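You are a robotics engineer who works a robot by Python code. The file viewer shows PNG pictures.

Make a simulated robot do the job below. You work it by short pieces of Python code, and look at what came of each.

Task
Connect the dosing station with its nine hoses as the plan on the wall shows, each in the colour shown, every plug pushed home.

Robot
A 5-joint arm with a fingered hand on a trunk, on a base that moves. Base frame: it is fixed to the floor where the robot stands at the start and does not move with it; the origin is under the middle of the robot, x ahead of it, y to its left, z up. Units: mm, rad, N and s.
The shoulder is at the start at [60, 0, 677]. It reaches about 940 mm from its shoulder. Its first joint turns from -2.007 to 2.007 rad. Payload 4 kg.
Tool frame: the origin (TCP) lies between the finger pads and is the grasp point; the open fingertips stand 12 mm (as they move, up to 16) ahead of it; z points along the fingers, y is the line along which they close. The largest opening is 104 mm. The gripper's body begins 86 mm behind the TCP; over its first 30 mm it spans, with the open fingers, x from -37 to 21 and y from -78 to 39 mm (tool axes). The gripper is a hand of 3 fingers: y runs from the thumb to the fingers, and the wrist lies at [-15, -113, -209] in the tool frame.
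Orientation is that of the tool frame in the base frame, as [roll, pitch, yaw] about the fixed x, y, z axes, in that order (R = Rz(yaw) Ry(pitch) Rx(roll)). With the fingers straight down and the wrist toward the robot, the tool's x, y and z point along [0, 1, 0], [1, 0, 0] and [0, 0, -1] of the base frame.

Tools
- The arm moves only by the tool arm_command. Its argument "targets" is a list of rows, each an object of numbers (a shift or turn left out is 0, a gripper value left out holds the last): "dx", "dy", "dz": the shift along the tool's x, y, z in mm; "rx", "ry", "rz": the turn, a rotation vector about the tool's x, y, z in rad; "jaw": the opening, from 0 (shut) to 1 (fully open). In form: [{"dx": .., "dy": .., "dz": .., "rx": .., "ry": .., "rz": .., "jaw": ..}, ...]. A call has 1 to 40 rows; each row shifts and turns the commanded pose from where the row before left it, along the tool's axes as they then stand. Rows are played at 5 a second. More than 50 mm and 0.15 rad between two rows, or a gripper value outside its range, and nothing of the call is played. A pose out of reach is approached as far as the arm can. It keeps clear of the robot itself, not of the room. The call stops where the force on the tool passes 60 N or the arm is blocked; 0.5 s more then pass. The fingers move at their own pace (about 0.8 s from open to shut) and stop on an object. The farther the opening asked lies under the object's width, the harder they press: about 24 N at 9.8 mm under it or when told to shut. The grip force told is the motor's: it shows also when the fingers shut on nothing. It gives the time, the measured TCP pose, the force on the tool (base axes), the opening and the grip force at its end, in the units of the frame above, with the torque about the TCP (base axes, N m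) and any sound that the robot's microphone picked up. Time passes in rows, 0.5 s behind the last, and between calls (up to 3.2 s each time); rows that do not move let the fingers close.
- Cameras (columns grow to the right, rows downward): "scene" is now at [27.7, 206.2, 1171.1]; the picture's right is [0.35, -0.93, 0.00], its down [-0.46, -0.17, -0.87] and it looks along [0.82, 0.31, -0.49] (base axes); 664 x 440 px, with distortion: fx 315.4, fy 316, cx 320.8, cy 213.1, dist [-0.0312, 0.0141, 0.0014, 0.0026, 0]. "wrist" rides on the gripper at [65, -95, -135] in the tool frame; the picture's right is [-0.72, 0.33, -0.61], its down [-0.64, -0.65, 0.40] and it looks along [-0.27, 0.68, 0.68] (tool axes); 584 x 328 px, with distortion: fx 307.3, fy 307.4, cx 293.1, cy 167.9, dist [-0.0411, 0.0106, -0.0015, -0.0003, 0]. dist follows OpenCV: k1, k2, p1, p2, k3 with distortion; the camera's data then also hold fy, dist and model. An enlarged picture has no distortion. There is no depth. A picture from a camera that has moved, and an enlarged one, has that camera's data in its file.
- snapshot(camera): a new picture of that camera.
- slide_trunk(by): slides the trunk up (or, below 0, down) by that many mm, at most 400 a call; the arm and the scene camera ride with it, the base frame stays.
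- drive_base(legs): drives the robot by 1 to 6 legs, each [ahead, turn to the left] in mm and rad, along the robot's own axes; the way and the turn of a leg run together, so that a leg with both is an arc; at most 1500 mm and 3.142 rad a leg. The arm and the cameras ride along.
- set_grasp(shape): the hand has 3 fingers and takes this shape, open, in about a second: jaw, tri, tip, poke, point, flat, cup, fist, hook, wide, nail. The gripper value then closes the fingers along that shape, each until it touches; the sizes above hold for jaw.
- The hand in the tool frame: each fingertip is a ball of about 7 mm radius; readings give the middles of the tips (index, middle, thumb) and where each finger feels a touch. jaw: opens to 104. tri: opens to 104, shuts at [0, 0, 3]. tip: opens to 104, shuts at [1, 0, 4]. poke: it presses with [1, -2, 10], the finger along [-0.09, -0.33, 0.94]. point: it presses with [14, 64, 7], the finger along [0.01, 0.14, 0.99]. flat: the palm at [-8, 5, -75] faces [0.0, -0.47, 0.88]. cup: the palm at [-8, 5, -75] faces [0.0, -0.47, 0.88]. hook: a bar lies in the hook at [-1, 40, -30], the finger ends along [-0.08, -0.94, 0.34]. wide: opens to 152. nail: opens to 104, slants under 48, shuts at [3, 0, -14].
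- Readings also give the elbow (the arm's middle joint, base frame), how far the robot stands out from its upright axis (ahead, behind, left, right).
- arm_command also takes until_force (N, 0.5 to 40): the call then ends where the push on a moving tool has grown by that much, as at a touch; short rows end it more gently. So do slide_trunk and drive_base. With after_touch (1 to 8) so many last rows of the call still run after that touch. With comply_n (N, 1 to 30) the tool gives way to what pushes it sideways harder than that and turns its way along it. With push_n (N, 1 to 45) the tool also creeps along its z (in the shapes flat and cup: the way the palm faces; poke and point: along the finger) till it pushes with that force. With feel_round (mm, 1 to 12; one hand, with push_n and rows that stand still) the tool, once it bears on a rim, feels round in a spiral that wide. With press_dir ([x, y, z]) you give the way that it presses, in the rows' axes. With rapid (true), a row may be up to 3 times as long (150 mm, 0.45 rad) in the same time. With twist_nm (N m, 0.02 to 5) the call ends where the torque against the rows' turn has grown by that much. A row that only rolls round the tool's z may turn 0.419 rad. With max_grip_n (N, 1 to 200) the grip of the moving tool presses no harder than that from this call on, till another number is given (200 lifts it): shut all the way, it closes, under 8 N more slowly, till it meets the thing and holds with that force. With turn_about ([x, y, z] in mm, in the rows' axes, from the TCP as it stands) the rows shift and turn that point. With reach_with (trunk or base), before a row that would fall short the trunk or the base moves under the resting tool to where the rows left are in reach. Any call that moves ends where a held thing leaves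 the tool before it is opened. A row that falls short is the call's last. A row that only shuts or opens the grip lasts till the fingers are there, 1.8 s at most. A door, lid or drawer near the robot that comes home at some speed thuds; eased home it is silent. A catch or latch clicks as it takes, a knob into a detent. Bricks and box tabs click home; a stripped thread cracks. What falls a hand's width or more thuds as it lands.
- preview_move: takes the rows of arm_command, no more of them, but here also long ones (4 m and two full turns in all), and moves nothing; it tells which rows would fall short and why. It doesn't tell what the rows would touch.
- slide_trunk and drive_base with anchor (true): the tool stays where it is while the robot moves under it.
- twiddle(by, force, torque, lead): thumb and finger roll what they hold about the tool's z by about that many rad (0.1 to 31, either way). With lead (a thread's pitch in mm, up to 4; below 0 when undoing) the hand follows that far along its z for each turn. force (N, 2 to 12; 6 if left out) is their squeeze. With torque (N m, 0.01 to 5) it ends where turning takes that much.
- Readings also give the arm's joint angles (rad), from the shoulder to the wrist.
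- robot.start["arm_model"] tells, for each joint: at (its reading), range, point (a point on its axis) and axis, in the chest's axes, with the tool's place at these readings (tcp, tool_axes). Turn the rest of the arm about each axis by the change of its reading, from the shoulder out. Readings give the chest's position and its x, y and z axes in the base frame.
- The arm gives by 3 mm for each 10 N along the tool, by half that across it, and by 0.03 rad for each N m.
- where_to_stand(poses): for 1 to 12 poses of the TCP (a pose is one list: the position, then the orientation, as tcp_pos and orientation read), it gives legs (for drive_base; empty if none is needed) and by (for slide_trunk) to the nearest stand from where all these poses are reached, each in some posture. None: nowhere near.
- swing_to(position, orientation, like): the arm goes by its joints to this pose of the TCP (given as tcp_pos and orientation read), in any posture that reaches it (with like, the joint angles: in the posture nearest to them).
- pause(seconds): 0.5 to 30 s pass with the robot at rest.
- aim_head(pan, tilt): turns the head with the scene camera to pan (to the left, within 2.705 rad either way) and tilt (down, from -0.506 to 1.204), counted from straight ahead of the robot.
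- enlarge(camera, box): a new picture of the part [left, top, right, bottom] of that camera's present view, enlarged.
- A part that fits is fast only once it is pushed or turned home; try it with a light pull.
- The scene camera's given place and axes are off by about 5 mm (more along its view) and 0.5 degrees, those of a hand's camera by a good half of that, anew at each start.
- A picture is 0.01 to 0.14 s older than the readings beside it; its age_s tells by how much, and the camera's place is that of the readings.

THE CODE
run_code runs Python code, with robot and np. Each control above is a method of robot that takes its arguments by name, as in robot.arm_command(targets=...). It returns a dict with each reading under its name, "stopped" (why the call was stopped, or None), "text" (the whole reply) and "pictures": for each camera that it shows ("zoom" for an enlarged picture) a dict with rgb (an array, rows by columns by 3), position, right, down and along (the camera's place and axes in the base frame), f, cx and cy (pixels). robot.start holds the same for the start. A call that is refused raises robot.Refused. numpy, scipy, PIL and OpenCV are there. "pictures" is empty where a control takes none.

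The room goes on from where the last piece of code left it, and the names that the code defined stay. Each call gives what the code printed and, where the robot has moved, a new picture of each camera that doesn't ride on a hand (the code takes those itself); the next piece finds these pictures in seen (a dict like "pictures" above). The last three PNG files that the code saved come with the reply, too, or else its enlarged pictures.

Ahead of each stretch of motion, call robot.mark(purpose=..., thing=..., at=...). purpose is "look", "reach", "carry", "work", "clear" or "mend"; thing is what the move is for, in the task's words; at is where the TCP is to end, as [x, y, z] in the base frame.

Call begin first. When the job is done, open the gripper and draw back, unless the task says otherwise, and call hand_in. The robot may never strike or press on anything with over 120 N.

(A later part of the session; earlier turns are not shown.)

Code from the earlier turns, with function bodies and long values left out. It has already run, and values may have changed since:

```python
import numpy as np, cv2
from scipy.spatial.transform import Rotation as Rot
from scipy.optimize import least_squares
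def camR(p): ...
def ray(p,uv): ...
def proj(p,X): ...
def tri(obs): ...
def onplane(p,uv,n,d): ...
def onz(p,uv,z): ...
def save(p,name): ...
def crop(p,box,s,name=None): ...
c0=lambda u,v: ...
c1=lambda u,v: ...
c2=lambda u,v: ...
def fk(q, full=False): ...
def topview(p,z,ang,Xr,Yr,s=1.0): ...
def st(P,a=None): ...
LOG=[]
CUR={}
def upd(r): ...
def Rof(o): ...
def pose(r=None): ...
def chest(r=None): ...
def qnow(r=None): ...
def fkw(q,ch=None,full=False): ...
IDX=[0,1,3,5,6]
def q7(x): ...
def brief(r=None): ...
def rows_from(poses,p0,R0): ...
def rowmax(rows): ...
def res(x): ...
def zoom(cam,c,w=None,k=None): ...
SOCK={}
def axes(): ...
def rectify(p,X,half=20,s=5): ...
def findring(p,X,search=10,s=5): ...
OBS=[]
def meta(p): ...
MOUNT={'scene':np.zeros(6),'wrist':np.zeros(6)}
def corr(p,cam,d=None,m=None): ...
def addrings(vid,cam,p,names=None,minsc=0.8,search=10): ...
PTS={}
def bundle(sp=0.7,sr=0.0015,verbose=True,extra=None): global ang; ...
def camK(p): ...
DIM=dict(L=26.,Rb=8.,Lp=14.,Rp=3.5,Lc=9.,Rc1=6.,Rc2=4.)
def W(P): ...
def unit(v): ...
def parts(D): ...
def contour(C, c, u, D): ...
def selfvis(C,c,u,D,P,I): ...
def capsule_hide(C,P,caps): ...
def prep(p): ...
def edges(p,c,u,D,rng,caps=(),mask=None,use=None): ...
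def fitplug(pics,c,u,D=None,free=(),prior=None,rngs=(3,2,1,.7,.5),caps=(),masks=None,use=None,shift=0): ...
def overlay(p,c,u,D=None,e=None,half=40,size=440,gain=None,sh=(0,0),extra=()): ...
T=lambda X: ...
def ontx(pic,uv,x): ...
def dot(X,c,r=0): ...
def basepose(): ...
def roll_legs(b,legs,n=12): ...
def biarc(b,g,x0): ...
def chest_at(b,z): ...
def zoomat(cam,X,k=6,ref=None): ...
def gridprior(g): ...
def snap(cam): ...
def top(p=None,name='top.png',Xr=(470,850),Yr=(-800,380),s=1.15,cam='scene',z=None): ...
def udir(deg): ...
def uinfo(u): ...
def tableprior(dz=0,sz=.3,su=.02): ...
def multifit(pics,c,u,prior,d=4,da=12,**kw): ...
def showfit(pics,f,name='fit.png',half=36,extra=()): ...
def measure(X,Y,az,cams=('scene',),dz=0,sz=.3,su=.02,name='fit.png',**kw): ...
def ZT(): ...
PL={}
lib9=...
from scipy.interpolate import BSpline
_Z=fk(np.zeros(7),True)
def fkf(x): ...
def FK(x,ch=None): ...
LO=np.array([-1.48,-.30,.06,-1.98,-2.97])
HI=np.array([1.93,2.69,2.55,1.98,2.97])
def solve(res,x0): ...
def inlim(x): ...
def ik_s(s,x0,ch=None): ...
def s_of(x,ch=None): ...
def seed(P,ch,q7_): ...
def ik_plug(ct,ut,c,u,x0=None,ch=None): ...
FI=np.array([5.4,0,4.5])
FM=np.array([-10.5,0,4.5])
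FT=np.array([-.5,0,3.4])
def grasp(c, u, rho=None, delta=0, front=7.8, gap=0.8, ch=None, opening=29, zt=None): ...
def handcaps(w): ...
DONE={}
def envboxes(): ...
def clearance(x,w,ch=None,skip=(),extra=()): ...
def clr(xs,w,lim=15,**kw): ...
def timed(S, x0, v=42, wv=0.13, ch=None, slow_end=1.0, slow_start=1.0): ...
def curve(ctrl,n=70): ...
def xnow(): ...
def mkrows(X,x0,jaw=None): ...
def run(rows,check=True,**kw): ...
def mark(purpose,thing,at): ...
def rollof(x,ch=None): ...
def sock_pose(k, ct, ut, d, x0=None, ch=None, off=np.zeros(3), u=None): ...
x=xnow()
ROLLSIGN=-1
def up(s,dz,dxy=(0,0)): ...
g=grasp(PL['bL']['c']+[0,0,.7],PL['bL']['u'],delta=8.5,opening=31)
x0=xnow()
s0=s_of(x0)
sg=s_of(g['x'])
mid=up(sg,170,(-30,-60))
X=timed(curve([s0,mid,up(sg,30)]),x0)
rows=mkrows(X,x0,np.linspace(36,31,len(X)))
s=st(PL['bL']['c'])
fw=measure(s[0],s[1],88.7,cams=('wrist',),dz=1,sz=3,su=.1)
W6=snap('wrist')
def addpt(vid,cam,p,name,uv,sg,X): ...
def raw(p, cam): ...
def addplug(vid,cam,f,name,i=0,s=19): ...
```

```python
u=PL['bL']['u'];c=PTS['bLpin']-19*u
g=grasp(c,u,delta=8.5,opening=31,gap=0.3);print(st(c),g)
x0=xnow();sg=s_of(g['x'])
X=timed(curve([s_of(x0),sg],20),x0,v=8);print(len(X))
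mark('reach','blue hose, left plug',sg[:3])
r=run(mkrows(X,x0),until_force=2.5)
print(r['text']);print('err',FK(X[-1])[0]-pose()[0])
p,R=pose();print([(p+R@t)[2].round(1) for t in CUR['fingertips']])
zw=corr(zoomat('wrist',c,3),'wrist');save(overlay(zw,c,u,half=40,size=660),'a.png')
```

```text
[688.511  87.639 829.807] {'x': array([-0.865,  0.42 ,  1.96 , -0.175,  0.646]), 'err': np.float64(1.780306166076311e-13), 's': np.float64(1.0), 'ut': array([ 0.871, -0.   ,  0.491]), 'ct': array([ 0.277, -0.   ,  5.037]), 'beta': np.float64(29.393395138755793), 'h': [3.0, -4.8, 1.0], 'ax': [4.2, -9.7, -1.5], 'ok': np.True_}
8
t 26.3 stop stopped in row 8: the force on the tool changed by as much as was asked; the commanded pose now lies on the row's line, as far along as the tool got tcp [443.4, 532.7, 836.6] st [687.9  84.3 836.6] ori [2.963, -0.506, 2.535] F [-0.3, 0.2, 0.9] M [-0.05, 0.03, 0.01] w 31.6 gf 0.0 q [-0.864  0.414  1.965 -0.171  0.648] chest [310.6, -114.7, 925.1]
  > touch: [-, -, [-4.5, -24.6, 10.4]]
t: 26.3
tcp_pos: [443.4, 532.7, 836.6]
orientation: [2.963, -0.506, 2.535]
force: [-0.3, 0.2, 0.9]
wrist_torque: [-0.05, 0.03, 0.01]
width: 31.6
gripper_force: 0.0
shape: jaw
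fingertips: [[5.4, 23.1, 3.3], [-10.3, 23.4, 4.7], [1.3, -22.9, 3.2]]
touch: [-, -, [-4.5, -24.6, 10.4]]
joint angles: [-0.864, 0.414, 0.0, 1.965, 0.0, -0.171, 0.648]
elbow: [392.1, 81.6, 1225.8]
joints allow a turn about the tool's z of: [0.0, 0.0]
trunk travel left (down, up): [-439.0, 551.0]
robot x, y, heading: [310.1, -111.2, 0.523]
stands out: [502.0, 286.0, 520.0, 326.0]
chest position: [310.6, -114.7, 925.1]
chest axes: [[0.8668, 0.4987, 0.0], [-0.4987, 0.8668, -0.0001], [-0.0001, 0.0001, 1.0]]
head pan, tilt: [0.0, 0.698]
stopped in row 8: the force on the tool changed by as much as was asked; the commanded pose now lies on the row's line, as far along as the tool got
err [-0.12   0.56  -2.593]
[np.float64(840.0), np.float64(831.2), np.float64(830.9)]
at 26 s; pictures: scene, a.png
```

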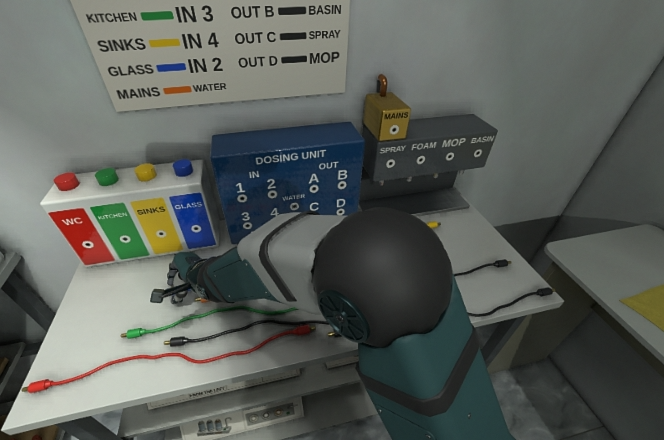

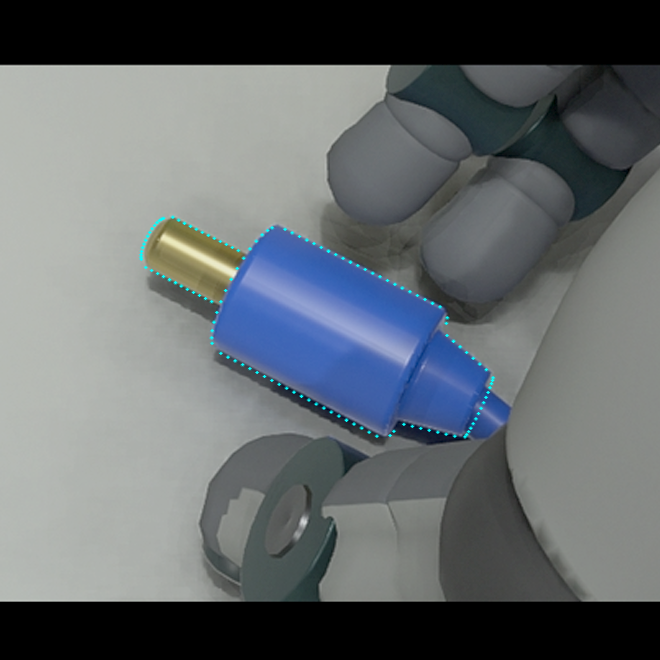

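```python
p,R=pose();print('touch z',(p+R@[-4.5,-24.6,10.4])[2])
def ZT(): return SOCK['WATER'][2]-100+0.7
FI=np.array([5.4,0,3.8]);FM=np.array([-10.4,0,4.6]);FT=np.array([.5,0,3.2])
lib9=lib9.replace("low=min((p+R@t)[2] for t in(FI+yt,FM+yt,FT-yt))","low=min((p+R@t)[2]-e_ for t,e_ in((FI+yt,.3),(FM+yt,.3),(FT-yt,2.6)))").replace("(9 if s>0 else 5)","(5 if s>0 else 1)").replace("ROLLSIGN=1","ROLLSIGN=-1").replace("FI=np.array([5.4,0,4.5]);FM=np.array([-10.5,0,4.5]);FT=np.array([-.5,0,3.4])","FI=np.array([5.4,0,3.8]);FM=np.array([-10.4,0,4.6]);FT=np.array([.5,0,3.2])").replace("('ttip',t,t,7.)","('ttip',t,t,9.)")
exec(lib9)
f=fitplug([zw],c,u,prior=tableprior(.7,1,.1));print(st(f['c']),uinfo(f['u']),f['inl'])
c=f['c'];g=grasp(c,u,delta=7,opening=31,gap=0.7);print(g)
x0=xnow();sg=s_of(g['x']);print(sg-s_of(x0))
X=timed(curve([s_of(x0),sg],20),x0,v=8,wv=.05);print(len(X))
rows=mkrows(X,x0)+[dict(jaw=0.0),dict(jaw=0.0)]
mark('reach','blue hose, left plug',sg[:3])
r=run(rows);print(CUR['fingertips'])
zw=corr(zoomat('wrist',c,3),'wrist');save(overlay(zw,c,u,half=40,size=660),'a.png')
```

```text
touch z 821.6443878136525
[690.049  87.971 828.137] az 88.3 el -3.5 [116]
{'x': array([-0.864,  0.423,  1.914, -0.069,  0.687]), 'err': np.float64(5.534923737357431e-14), 's': np.float64(1.0), 'ut': array([ 0.873, -0.   ,  0.488]), 'ct': array([-1.751, -0.   ,  7.987]), 'beta': np.float64(29.194812669063502), 'h': [7.1, -1.3, 5.3], 'ax': [4.2, -9.2, -0.4], 'ok': np.True_}
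[ 0.246  2.569 -0.432  0.063  0.039]
5
t 29.3 stop None tcp [444.2, 533.1, 837.2] st [688.8  84.  837.2] ori [3.04, -0.501, 2.476] F [-1.0, 0.0, 3.1] M [0.03, 0.02, 0.01] w 9.2 gf 20.0 q [-0.864  0.421  1.913 -0.065  0.679] chest [310.6, -114.8, 925.1]
  > mean force: [-0.22, 0.14, 2.03]
  > touch: [[5.5, 4.3, 6.2], [-9.4, 6.5, 4.3], [-0.6, -9.3, 4.2]]
[[5.9, 7.9, 3.3], [-11.5, 11.6, 4.3], [0.0, -13.0, 1.6]]
at 29 s; pictures: scene, a.png
```

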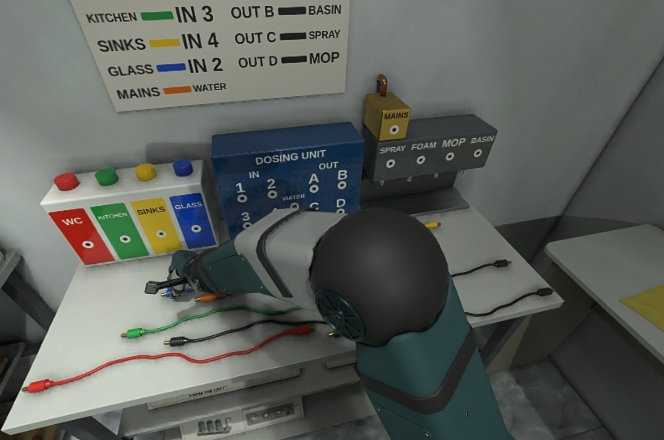

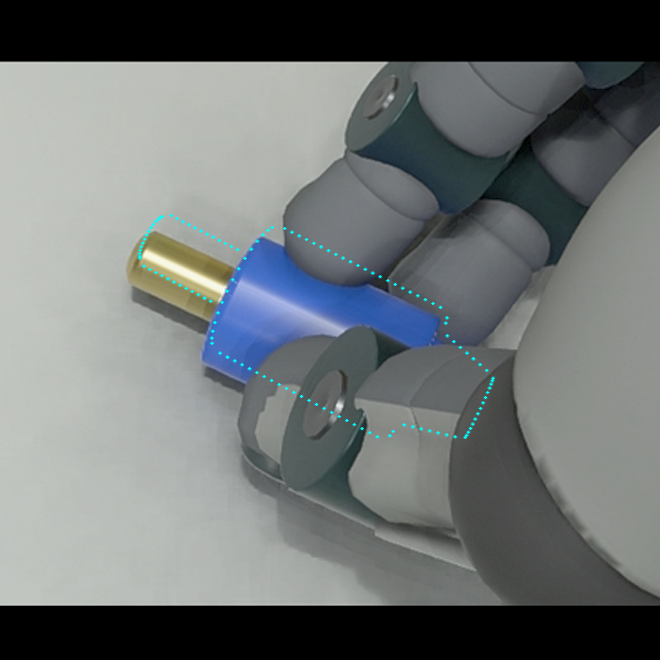

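```python
def wcaps(r=None):
    r=r or CUR;p,R=pose(r);T=np.array(r['fingertips'],float);C=[]
    for t in T[:2]:
        d=t+[1,9,-15.5];pp=d+[1,15,-17];C+=[(t,d,8.3),(d,pp,9.)]
    t=T[2];ip=t+[-1,-14,-21];C+=[(t,ip,11.),(ip,np.array([-1,-36,-48.]),13.),(np.array([-1,-36,-52.]),np.array([0,-35,-90.]),19.)]
    return [(p+R@a,p+R@b,r_) for a,b,r_ in C]
def inhand(ct,ut,cams=('wrist',),name='fit.png',sc=2.,rngs=(2.5,1.5,1,.7,.5),extra=(),shift=0,half=36):
    p,R=pose();c=p+R@ct;u=R@ut
    pics=[corr(zoomat(cam,c+6*u,6 if cam=='scene' else 3),cam) for cam in cams]
    f=fitplug(pics,c,u,prior=lambda c_,u_:np.r_[(c_-c)/sc,(u_-u)/.15],caps=wcaps(),rngs=rngs,shift=shift);f['pics']=pics
    f['ct']=R.T@(f['c']-p);f['ut']=R.T@f['u']
    print('in hand',f['ct'].round(2),f['ut'],'beta %.1f yaw %.1f'%(np.degrees(np.arctan2(f['ut'][2],abs(f['ut'][0]))),np.degrees(np.arcsin(f['ut'][1]))),'tip',(f['ct']+25.8*f['ut']).round(2),f['inl'],f['sh'].round(1).tolist())
    f['im']=showfit(pics,f,name,half,extra);return f
p,R=pose()
h0=inhand(R.T@(c-p)+[0,-1.5,1],R.T@u,name=None)
x0=xnow();s0=s_of(x0)
X=timed(curve([s0,up(s0,25)],20),x0,v=10)
mark('carry','blue hose, left plug',up(s0,25)[:3])
r=run(mkrows(X,x0));print(CUR['fingertips'])
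h1=inhand(h0['ct'],h0['ut'],name=None)
save(np.hstack([h0['im'],h1['im']]),'fit.png')
zs=corr(zoomat('scene',h1['c'],6),'scene');save(overlay(zs,h1['c'],h1['u'],half=50,size=660),'a.png')
```

```text
in hand [-0.99 -0.64 10.59] [0.842 0.071 0.534] beta 32.4 yaw 4.1 tip [20.75  1.19 24.37] [62] [[0.0, 0.0]]
t 30.9 stop stopped in row 6: the held thing left the tool; the commanded pose is now the measured one tcp [443.5, 533.6, 852.8] st [688.6  84.9 852.8] ori [3.042, -0.501, 2.478] F [0.0, 0.0, 0.1] M [-0.03, 0.01, -0.02] w 0.0 gf 22.1 q [-0.864  0.391  1.902 -0.023  0.679] chest [310.6, -114.7, 925.1]
  > stopped in row 6: the held thing left the tool; the commanded pose is now the measured one
[[5.5, 3.8, 4.5], [-10.6, 4.3, 2.4], [-1.5, -6.0, 2.7]]
in hand [-2.   -1.07 10.44] [0.938 0.032 0.346] beta 20.3 yaw 1.8 tip [22.19 -0.25 19.37] [10] [[0.0, 0.0]]
at 31 s; pictures: scene, fit.png, a.png
```

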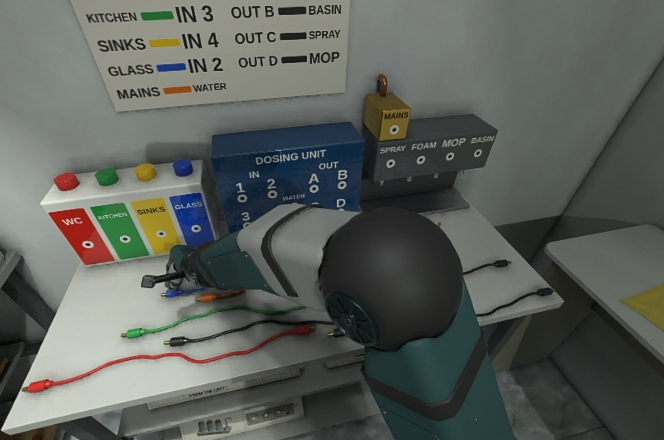

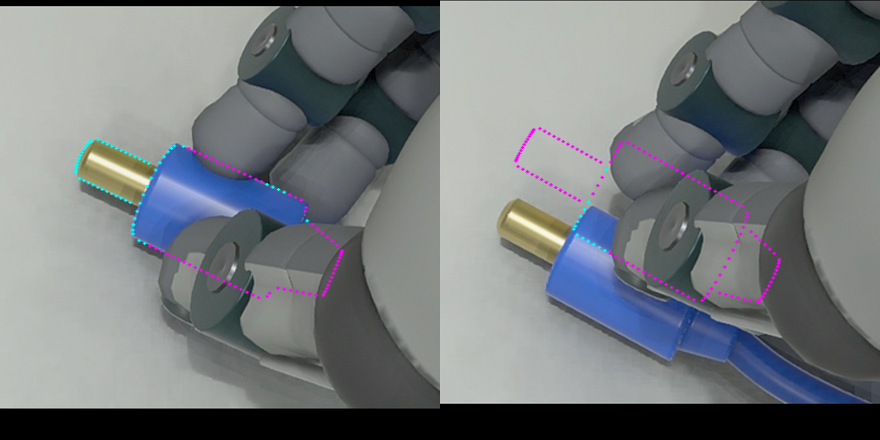

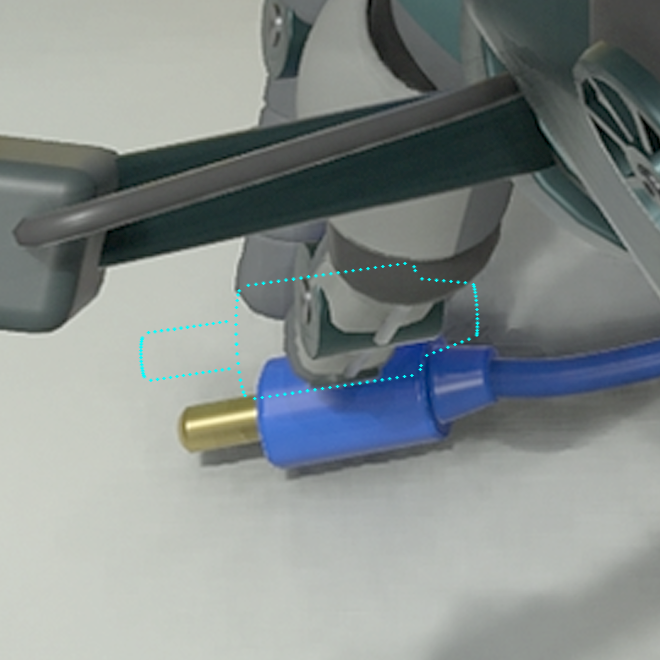

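```python
mark('mend','blue hose, left plug',pose()[0])
r=upd(robot.set_grasp(shape='tip'));print(r['text'])
crop(snap('wrist'),[0,0,584,328],2,'a.png')
fs=measure(688.5,89,90,name=None,dz=.5);s=st(fs['c'])
fw=measure(s[0],s[1],90,cams=('wrist',),name=None,dz=.5,sz=3,su=.1)
save(np.hstack([fs['im'],fw['im']]),'fit.png')
```

```text
t: 31.8
tcp_pos: [443.6, 533.7, 852.9]
orientation: [3.04, -0.501, 2.479]
force: [0.1, -0.2, -0.5]
wrist_torque: [0.0, -0.01, 0.0]
width: 96.9
gripper_force: 0.0
shape: tip
fingertips: [[0.4, 56.9, 2.9], [-8.7, -5.0, -43.4], [-0.4, -55.6, 3.7]]
joint angles: [-0.864, 0.391, 0.0, 1.902, 0.0, -0.023, 0.679]
elbow: [389.3, 77.8, 1224.9]
trunk travel left (down, up): [-439.0, 551.0]
robot x, y, heading: [310.1, -111.2, 0.523]
stands out: [502.0, 286.0, 527.0, 326.0]
chest position: [310.6, -114.6, 925.1]
chest axes: [[0.8667, 0.4987, 0.0], [-0.4987, 0.8667, -0.0002], [-0.0001, 0.0002, 1.0]]
head pan, tilt: [0.0, 0.698]
plug [684.7  87.3 829.7] az 87.8 el -2.9 [76] [[0.0, 0.0]]
plug [685.7  89.2 825.8] az 88.8 el -2.8 [112] [[0.0, 0.0]]
at 32 s; pictures: scene, a.png, fit.png
```

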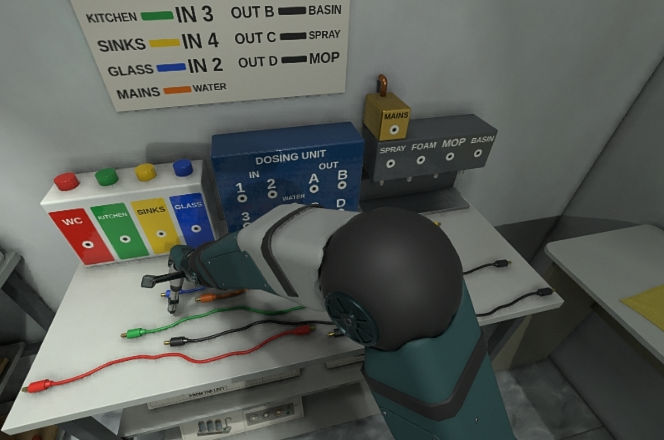

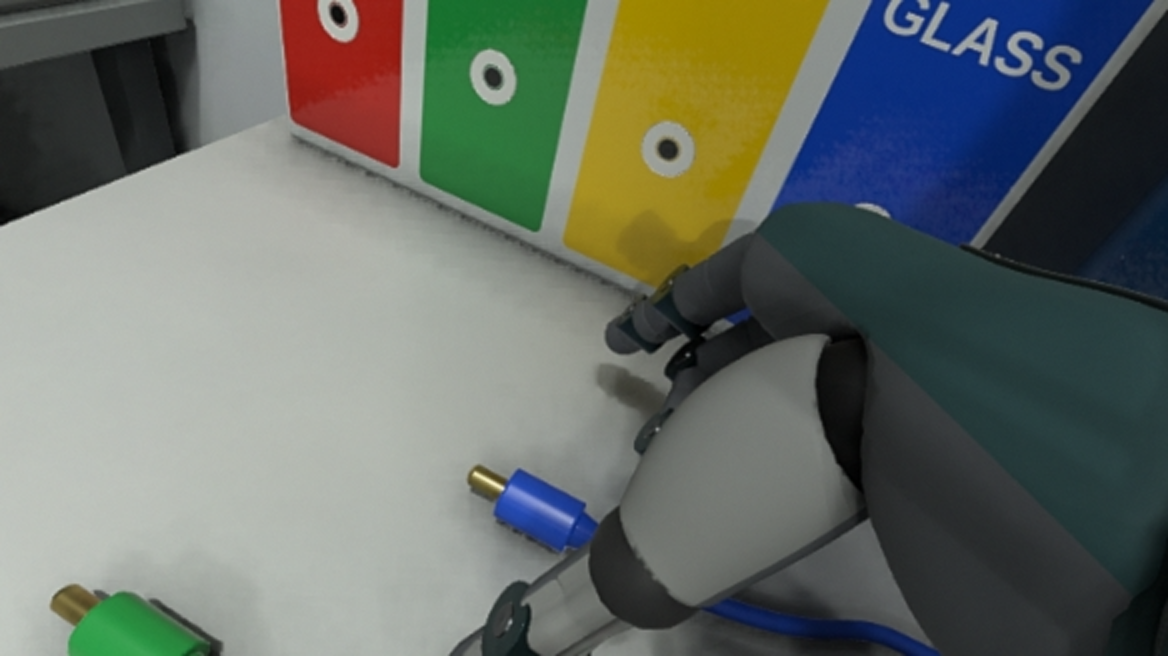

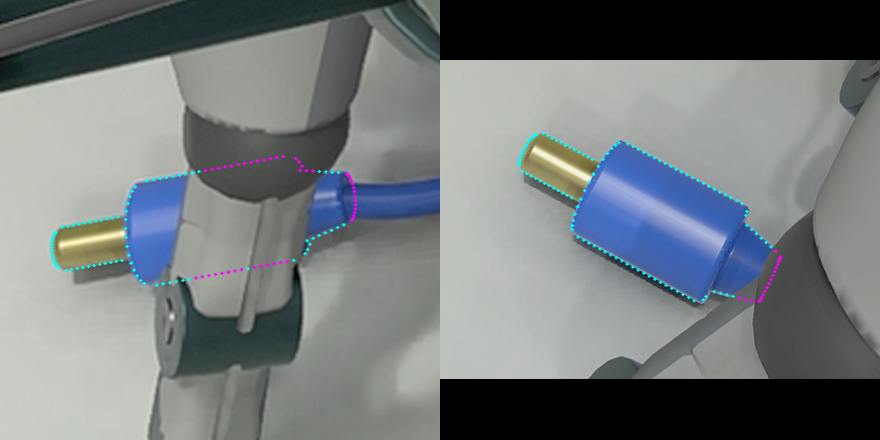

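```python
f=fitplug(fw['pics'],fw['c'],fw['u'],free=('L','Rb','Lp','Rp'),prior=lambda c,u:[(c[2]-829.5)/.05,(u[2]+.045)/.02]);print(st(f['c']),f['D'],f['inl'])
DIM.update({k:float(f['D'][k]) for k in('L','Rb','Lp','Rp')})
lib10='''
FI=np.array([.5,0,3.5]);FT=np.array([0,0,3.3])
def grasp(c,u,rho=-3,delta=0,back=1.,gap=.3,ch=None,opening=29,zt=None,s=None):
    ch=ch or chest();uh=Rot.from_euler('z',delta,degrees=True).apply(unit([u[0],u[1],0]))
    rad=c-(ch[0]+ch[1]@[60,0,0]);s=s or np.sign(np.cross(rad,uh)[2]);rho=np.radians(rho)
    yh=s*np.cross(uh,[0,0,1.]);y=yh*np.cos(rho)+np.array([0,0,np.sin(rho)])
    yt=np.array([0,opening/2+7,0]);zt=ZT() if zt is None else zt
    def res(x):
        p,R=FK(x,ch);low=min((p+R@(FI+yt))[2]-7.3,(p+R@(FT-yt))[2]-9.5)
        return np.r_[200*(R[:,1]-y),(p+R@FT-c)@yh,(p+R@(FI+FT)/2-c)@uh+back,low-gap-zt]
    x,e=solve(res,seed(c,ch,0));p,R=FK(x,ch);ut=R.T@Rot.from_euler('z',delta,degrees=True).apply(u);ct=R.T@(c-p)
    d=np.cross(ut,[0,1,0]);d*=-np.sign(d[2])
    return dict(x=x,s=s,ut=ut,ct=ct,beta=round(np.degrees(np.arcsin(ut[2])),1),h=[round(float((t-ct)@d),1) for t in(FI,FT)],ok=bool(inlim(x) and e<.05))
def handcaps(w):
    yt=w/2+6.5;k=25-yt;A=np.array
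    t=A([.5,yt,3.5]);d=A([2,30-.7*k,-12]);pp=A([4,44-.55*k,-30]);m=A([10,30,-68.])
    C=[('tip',t,t,7.),('dist',(t+d)/2,d,7.8),('mid',d,pp,8.5),('prox',pp,m,9.5)]
    C+=[('m1',A([-6,30,-68.]),A([-8,24,-30.]),9.5),('m2',A([-8,24,-30.]),A([-8.5,1,-27.]),8.5)]
    t=A([0,-yt,3.3]);ip=A([-1,-39+.75*k,-18.6]);m=A([-1,-41+.45*k,-48]);b=A([0,-35,-90.])
    C+=[('ttip',t,t,9.3),('tdist',(t+ip)/2,ip,9.5),('tprox',ip,m,11.),('thenar',m+(b-m)*.15,b,18.)]
    C+=[('palm',A([-2,14,-84.]),A([-8,-30,-115.]),26.),('wrist',A([-15,-65,-145.]),A([-15,-113,-209.]),48.),('cam',A([67,-99,-140.]),A([67,-99,-140.]),17.),('brk',A([60,-99,-140.]),A([15,-85,-150.]),8.)]
    return C
def wcaps(r=None):
    r=r or CUR;p,R=pose(r);T=np.array(r['fingertips'],float);A=np.array
    t=T[0];d=t+[1.5,9,-15.5];pp=d+[2,15,-17];C=[(t,d,8.3),(d,pp,9.),(A([-8,24,-30.]),A([-8.5,1,-27.]),9.5)]
    t=T[2];ip=t+[-1,-14,-21];C+=[(t,ip,11.3),(ip,A([-1,-36,-48.]),13.),(A([-1,-36,-52.]),A([0,-35,-90.]),19.)]
    return [(p+R@a,p+R@b,r_) for a,b,r_ in C]
def ZT(): return SOCK['WATER'][2]-100+1.0
'''
exec(lib10)
c,u=f['c'],f['u']
g=grasp(c,u,delta=3,gap=0);print(g,clr(g['x'],29))
xs,e=sock_pose('GLASS',g['ct'],g['ut'],0);print(xs,e,rollof(xs),clr(xs,17,25))
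x0=xnow();s0=s_of(x0);sg=s_of(g['x']);print(sg-s0)
```

```text
[683.432  88.725 829.5  ] {'L': np.float64(23.56986606073439), 'Rb': np.float64(8.176144747111486), 'Lp': np.float64(13.39280181874031), 'Rp': np.float64(3.4436219269300836), 'Lc': 8.0, 'Rc1': 6.0, 'Rc2': 4.0} [111]
{'x': array([-0.867,  0.433,  1.851,  0.104,  0.784]), 's': np.float64(1.0), 'ut': array([0.854, 0.002, 0.52 ]), 'ct': array([ 1.123, -0.001,  3.889]), 'beta': np.float64(31.3), 'h': [0.0, -0.1], 'ok': True} {'table': (0.2, 'ttip', 0)}
[-0.738  0.512  1.498  0.636  2.482] 2.2737367544323206e-13 56.0609999340639 {'bottles': (4.0, 'ttip', 0), 'unit': (13.7, 'cam', 0)}
[ -4.38   -3.043 -20.598   0.118   0.106]
at 32 s; pictures: none, as the robot has not moved
```

```python
mark('mend','blue hose, left plug',sg[:3])
X=timed(curve([s0,up(sg,20),up(sg,5)],30),x0,v=6,wv=.05);print(len(X))
run(mkrows(X,x0,29));print(CUR['fingertips'])
x0=xnow();X=timed(curve([s_of(x0),up(sg,-1)],20),x0,v=2.5);print(len(X))
r=run(mkrows(X,x0),until_force=2.5);print(CUR['fingertips'])
p,R=pose();print([(p+R@t)[2].round(1) for t in CUR['fingertips']],p-sg[:3])
h0=inhand(R.T@(c-p),R.T@u)
```

```text
8
t 33.8 stop None tcp [438.9, 529.5, 838.4] st [682.5  85.1 838.4] ori [-3.085, -0.505, 2.335] F [-0.1, -0.3, -0.4] M [-0.03, -0.01, -0.02] w 25.4 gf 0.1 q [-0.866  0.422  1.85   0.115  0.782] chest [310.6, -114.6, 925.1]
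[[0.2, 20.9, 3.7], [-9.4, -4.8, -47.0], [0.2, -22.3, 2.2]]
7
t 35.7 stop stopped in row 7: the force on the tool changed by as much as was asked; the commanded pose now lies on the row's line, as far along as the tool got tcp [439.8, 532.1, 833.2] st [684.9  86.3 833.2] ori [-3.085, -0.503, 2.334] F [-0.8, -0.4, 0.9] M [0.01, -0.04, 0.01] w 27.8 gf 0.1 q [-0.866  0.433  1.848  0.105  0.78 ] chest [310.6, -114.7, 925.1]
  > touch: [[-5.3, 22.4, 11.1], -, -]
[[0.2, 20.9, 3.7], [-9.4, -4.8, -47.0], [0.2, -22.3, 2.2]]
[np.float64(829.0), np.float64(870.0), np.float64(832.5)] [0.579 1.177 0.843]
in hand [-0.64 -1.08  3.94] [0.857 0.024 0.514] beta 31.0 yaw 1.4 tip [21.47 -0.46 17.22] [82] [[0.0, 0.0]]
at 36 s; pictures: scene, fit.png
```

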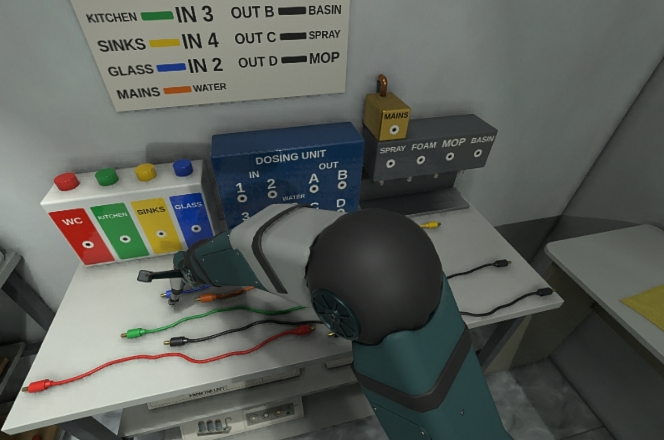

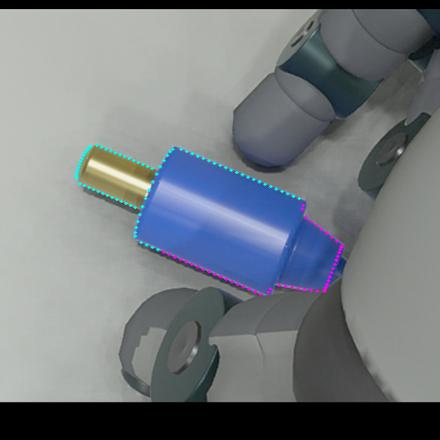

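```python
r=run([dict(jaw=0.0),dict(jaw=0.0)]);print(CUR['fingertips'])
h0=inhand(h0['ct'],h0['ut'],name=None)
x0=xnow();s0=s_of(x0)
X=timed(curve([s0,up(s0,30)],20),x0,v=12)
mark('carry','blue hose, left plug',up(s0,30)[:3])
r=run(mkrows(X,x0));print(CUR['fingertips'])
h1=inhand(h0['ct'],h0['ut'],name=None)
save(np.hstack([h0['im'],h1['im']]),'fit.png')
zs=corr(zoomat('scene',h1['c'],6),'scene');save(overlay(zs,h1['c'],h1['u'],half=70,size=660),'a.png')
```

```text
t 37.4 stop None tcp [438.6, 530.3, 833.1] st [682.8  85.8 833.1] ori [-3.085, -0.503, 2.334] F [0.4, 1.1, 0.7] M [0.03, 0.03, -0.01] w 8.9 gf 23.9 q [-0.867  0.433  1.848  0.106  0.782] chest [310.6, -114.6, 925.1]
  > mean force: [0.09, 0.45, 0.96]
  > touch: [[1.0, 6.6, 4.8], -, [-1.0, -9.4, 4.3]]
[[0.8, 11.1, 3.9], [-7.5, -3.4, -54.2], [-0.9, -14.3, 3.0]]
in hand [ 1.3  -1.61  3.91] [ 0.857 -0.039  0.514] beta 31.0 yaw -2.3 tip [23.41 -2.63 17.17] [73] [[0.0, 0.0]]
t 39.1 stop None tcp [439.7, 531.3, 863.7] st [684.3  85.8 863.7] ori [-3.085, -0.503, 2.334] F [-0.2, 0.1, 0.2] M [0.02, 0.01, 0.04] w 8.9 gf 24.6 q [-0.866  0.386  1.822  0.18   0.782] chest [310.6, -114.6, 925.1]
  > touch: [[1.0, 6.9, 4.3], -, [-0.9, -8.5, 4.0]]
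[[0.8, 11.1, 3.9], [-7.9, -2.9, -57.9], [0.1, -14.5, 3.1]]
in hand [ 0.59 -2.97  5.9 ] [0.889 0.048 0.455] beta 27.1 yaw 2.7 tip [23.53 -1.74 17.63] [35] [[0.0, 0.0]]
at 40 s; pictures: scene, fit.png, a.png
```

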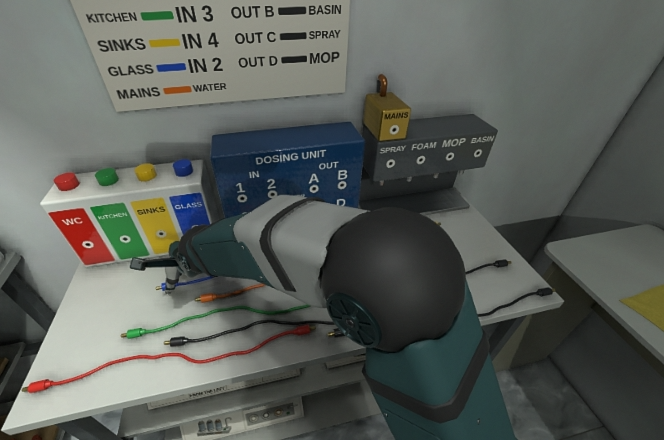

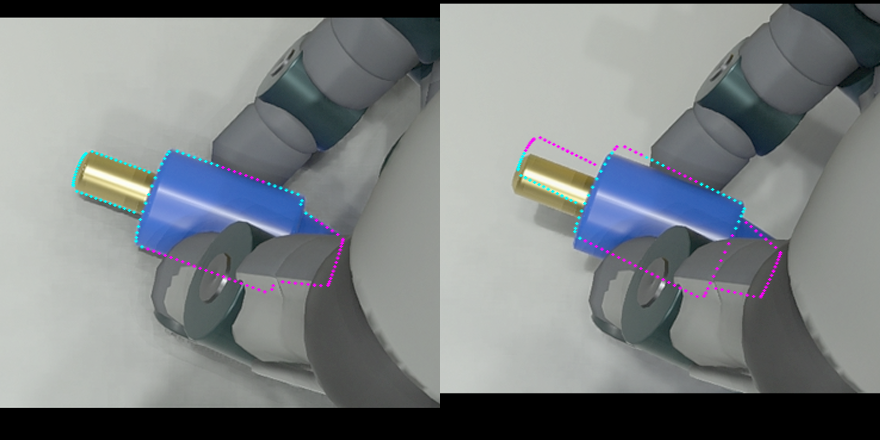

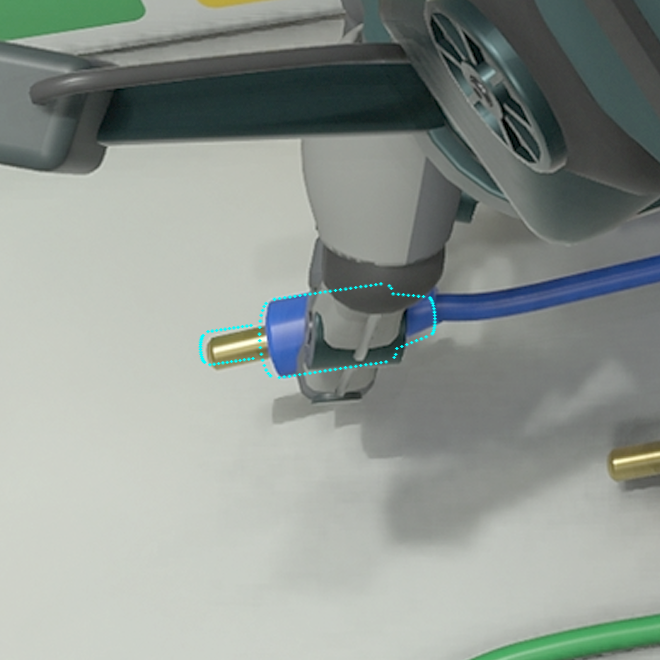

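```python
lib11='''
def inhand(ct,ut,cams=('wrist',),name='fit.png',sc=1.5,su=.2,extra=(),shift=0,half=36,pics=None,span=7,r=None,pinch=True):
    r=r or CUR;p,R=pose(r);c=p+R@ct;u=R@ut
    pics=pics or [corr(zoomat(cam,c+6*u,6 if cam=='scene' else 3),cam) for cam in cams]
    caps=wcaps(r);best=None;d=unit(np.cross(ut,[0,1,0]))
    pr=lambda c_,u_:np.r_[(c_-c)/sc,(u_-u)/su]
    for a,b,dc in[(0,0,0),(span,0,0),(-span,0,0),(0,span,0),(0,-span,0),(0,0,2),(0,0,-2),(2*span,0,0),(-2*span,0,0),(0,2*span,0),(0,-2*span,0)]:
        u0=unit(ut+np.radians(a)*np.array([0,1,0])+np.radians(b)*d)
        f=fitplug(pics,c+dc*u,R@u0,prior=pr,caps=caps,rngs=(2,1.5,1,.7,.5),shift=shift)
        f['frac']=sum(f['inl'])/max(1,sum(nvis(q,f,caps) for q in pics))
        if best is None or sum(f['inl'])>sum(best['inl']): best=f
        if best['frac']>.9: break
    f=best;f['pics']=pics;f['ct']=R.T@(f['c']-p);f['ut']=R.T@f['u']
    print('in hand',f['ct'].round(2),f['ut'],'beta %.1f yaw %.1f'%(np.degrees(np.arctan2(f['ut'][2],abs(f['ut'][0]))),np.degrees(np.arcsin(f['ut'][1]))),'tip',(f['ct']+25.2*f['ut']).round(2),f['inl'],round(f['frac'],2),f['sh'].round(1).tolist(),uinfo(f['u']))
    f['im']=showfit(pics,f,name,half,extra);return f
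def nvis(p,f,caps):
    C=p['position'];P,T,O,I=contour(C,f['c'],f['u'],f['D'])
    return int((selfvis(C,f['c'],f['u'],f['D'],P,I)&(I!=6)&~capsule_hide(C,P,caps)).sum())
'''
exec(lib11)
h1=inhand(h0['ct'],h0['ut'],name=None)
h2=inhand(h1['ct'],h1['ut'],cams=('wrist','scene'),shift=.7,name=None)
save(np.hstack([h1['im'],h2['im']]),'fit.png')
```

```text
in hand [ 0.61 -4.27  5.38] [ 0.864 -0.022  0.503] beta 30.2 yaw -1.3 tip [22.38 -4.83 18.06] [79] 0.95 [[0.0, 0.0]] az 93.4 el -1.3
in hand [ 0.27 -4.08  4.23] [ 0.861 -0.013  0.508] beta 30.6 yaw -0.8 tip [21.97 -4.41 17.04] [80, 52] 1.0 [[-4.7, 1.6], [1.5, -1.9]] az 92.9 el -1.7
at 40 s; pictures: fit.png
```

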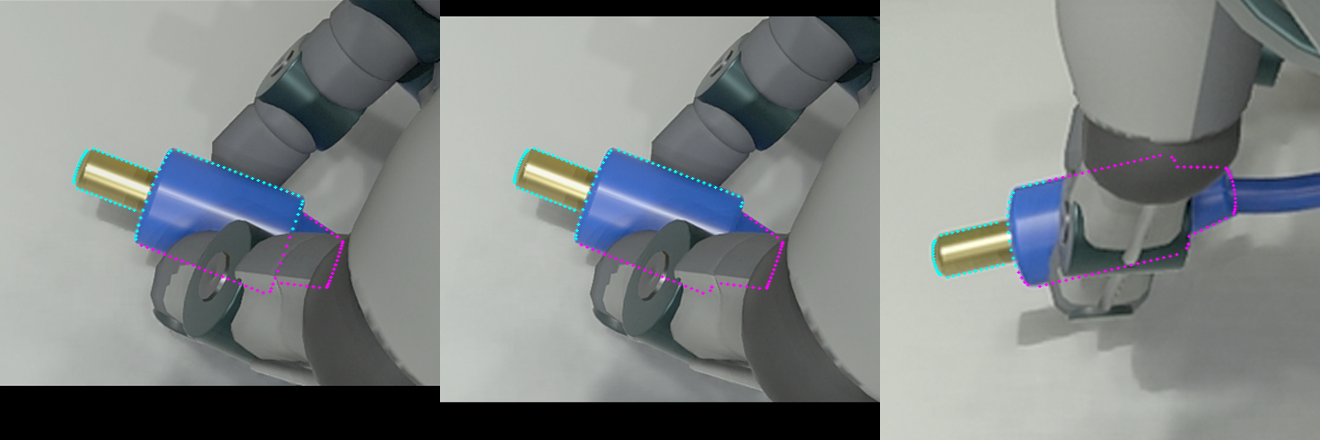

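```python
lib12='''
def plugclr(X,ct,ut):
    m=1e9
    for x in X:
        p,R=FK(x);t=st(p+R@(ct+25.2*ut));m=min(m,st(SOCK['WATER'])[0]-t[0])
    return round(m,1)
def carry_plan(k,ct,ut,vias,d=23.5,lead=30,v=38,wv=.12,off=np.zeros(3)):
    x0=xnow();xs,e=sock_pose(k,ct,ut,d,off=off);assert e<.05 and inlim(xs),(xs,e)
    xl,e=sock_pose(k,ct,ut,d+lead,xs,off=off);s0=s_of(x0);sl=s_of(xl);ss=s_of(xs)
    ctrl=[s0]
    for P,a in vias: ctrl.append(np.r_[W(P),s0[3:]+(sl-s0)[3:]*a])
    X=timed(curve(ctrl+[sl,ss],90),x0,v=v,wv=wv)
    xh,e=sock_pose(k,ct,ut,0,xs)
    print('rows',len(X),'lim',all(inlim(x) for x in X),'path',clr(X,14,20),'pin gap',plugclr(X,ct,ut),'home',clr(xh,14,20),'roll',rollof(xh).round(),'q',xh)
    return x0,X
'''
exec(lib12)
H=h2
x0,X=carry_plan('GLASS',H['ct'],H['ut'],[([690,80,915],.2)])
mark('carry','blue hose, left plug to GLASS',FK(X[-1])[0])
r=run(mkrows(X,x0));print(CUR['fingertips'],'err',FK(X[-1])[0]-pose()[0])
h3=inhand(H['ct'],H['ut'],extra=[SOCK['GLASS']],half=50)
crop(snap('wrist'),[0,0,584,328],2,'a.png')
zs=corr(zoomat('scene',h3['c'],6),'scene');save(overlay(zs,h3['c'],h3['u'],half=70,size=660,extra=[SOCK['GLASS']]),'b.png')
```

```text
rows 20 lim True path {} pin gap 10.3 home {'bottles': (3.3, 'ttip', 0), 'unit': (9.6, 'cam', 0)} roll 55.0 q [-0.734  0.522  1.479  0.669  2.474]
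t 43.9 stop None tcp [546.5, 547.9, 892.9] st [773.5  24.7 892.9] ori [-2.107, -0.278, 0.292] F [-0.3, -0.7, 0.4] M [0.01, 0.01, 0.02] w 8.7 gf 24.1 q [-0.752  0.463  1.578  0.627  2.498] chest [310.6, -114.6, 925.1]
  > touch: [[-0.2, 7.0, 5.3], -, [-0.1, -8.7, 4.1]]
[[0.8, 11.1, 3.9], [-7.9, -2.9, -57.9], [0.7, -12.3, 2.1]] err [-0.16   0.261  0.807]
in hand [-1.09 -4.05  3.85] [ 0.921 -0.122  0.369] beta 21.8 yaw -7.0 tip [22.12 -7.11 13.15] [28] 0.41 [[0.0, 0.0]] az -3.8 el 9.9
at 45 s; pictures: scene, fit.png, a.png, b.png
```

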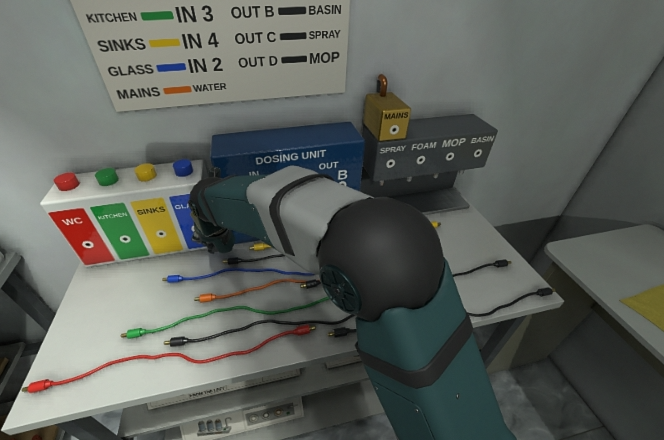

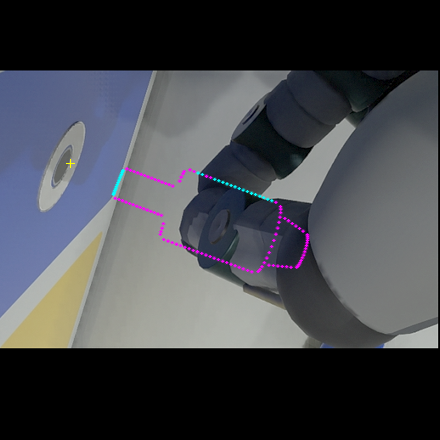

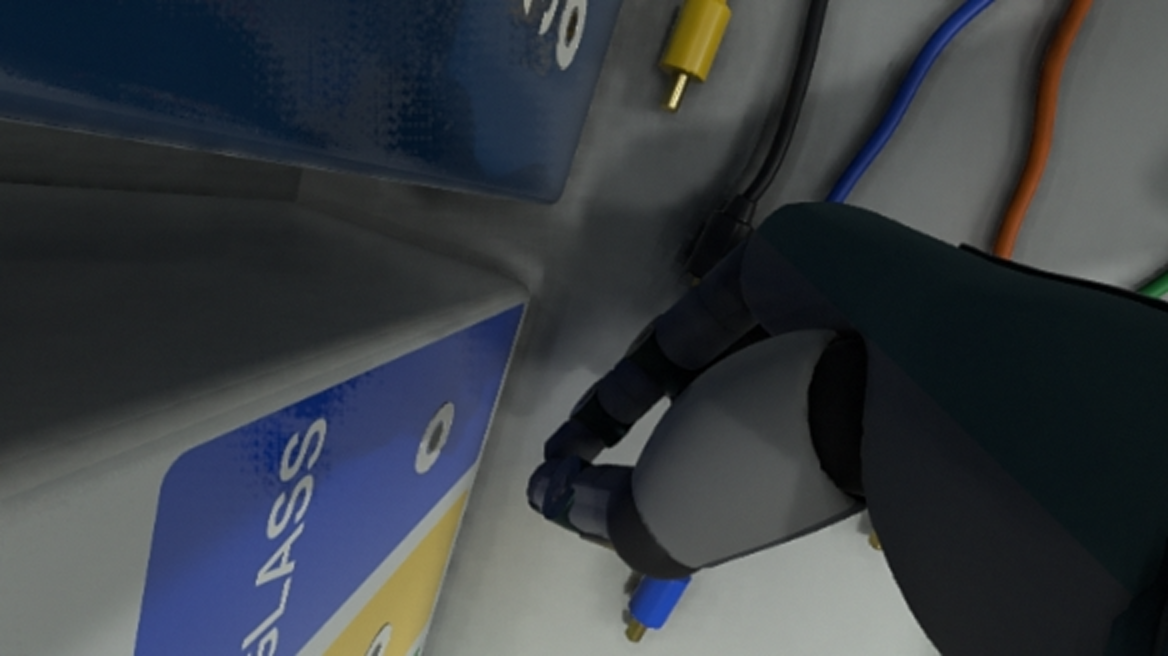

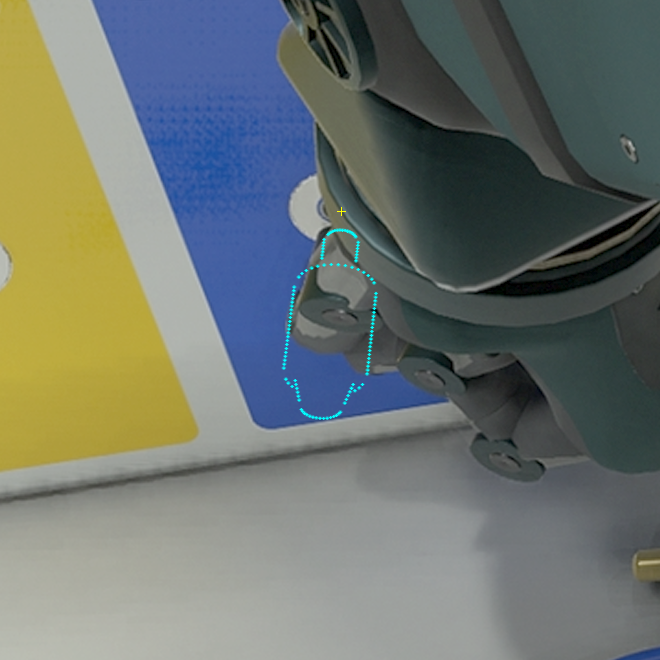

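```python
print(LOG[-1]['text'])
r=upd(robot.pause(seconds=0.5));print(r['text'])
top(Xr=(560,850),Yr=(-250,200),s=2.5)
zw=zoom('wrist',(285,235),k=5);save(cv2.resize((255*(zw['rgb']/255.)**.45).astype(np.uint8),None,fx=2,fy=2,interpolation=cv2.INTER_CUBIC),'a.png')
zs=zoomat('scene',pose()[0],6);save(cv2.resize((255*(zs['rgb']/255.)**.6).astype(np.uint8)[120:360,200:500],None,fx=4,fy=4,interpolation=cv2.INTER_CUBIC),'b.png')
```

```text
t: 43.9
tcp_pos: [546.5, 547.9, 892.9]
orientation: [-2.107, -0.278, 0.292]
force: [-0.3, -0.7, 0.4]
wrist_torque: [0.01, 0.01, 0.02]
width: 8.7
gripper_force: 24.1
shape: tip
fingertips: [[0.8, 11.1, 3.9], [-7.9, -2.9, -57.9], [0.7, -12.3, 2.1]]
touch: [[-0.2, 7.0, 5.3], -, [-0.1, -8.7, 4.1]]
joint angles: [-0.752, 0.463, 0.0, 1.578, 0.0, 0.627, 2.498]
elbow: [416.5, 92.4, 1213.2]
joints allow a turn about the tool's z of: [0.0, 0.0]
trunk travel left (down, up): [-439.0, 551.0]
robot x, y, heading: [310.1, -111.2, 0.523]
stands out: [551.0, 286.0, 477.0, 326.0]
chest position: [310.6, -114.6, 925.1]
chest axes: [[0.8667, 0.4988, 0.0], [-0.4988, 0.8667, -0.0002], [-0.0001, 0.0002, 1.0]]
head pan, tilt: [0.0, 0.698]
t: 45.2
tcp_pos: [546.4, 547.7, 892.8]
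orientation: [-2.106, -0.278, 0.294]
force: [0.2, -0.2, 0.3]
mean force: [-0.11, -0.01, -0.56]
wrist_torque: [0.01, 0.01, -0.01]
width: 0.1
gripper_force: 23.7
shape: tip
fingertips: [[2.8, 2.6, 4.3], [-9.0, -2.9, -47.9], [-0.8, -6.4, 2.7]]
joint angles: [-0.752, 0.463, 0.0, 1.58, 0.0, 0.625, 2.498]
elbow: [416.5, 92.4, 1213.2]
trunk travel left (down, up): [-439.0, 551.0]
robot x, y, heading: [310.1, -111.2, 0.523]
stands out: [551.0, 286.0, 474.0, 326.0]
chest position: [310.6, -114.6, 925.1]
chest axes: [[0.8667, 0.4987, 0.0], [-0.4987, 0.8667, -0.0002], [-0.0001, 0.0002, 1.0]]
head pan, tilt: [0.0, 0.698]
at 45 s; pictures: scene, top.png, a.png, b.png
```

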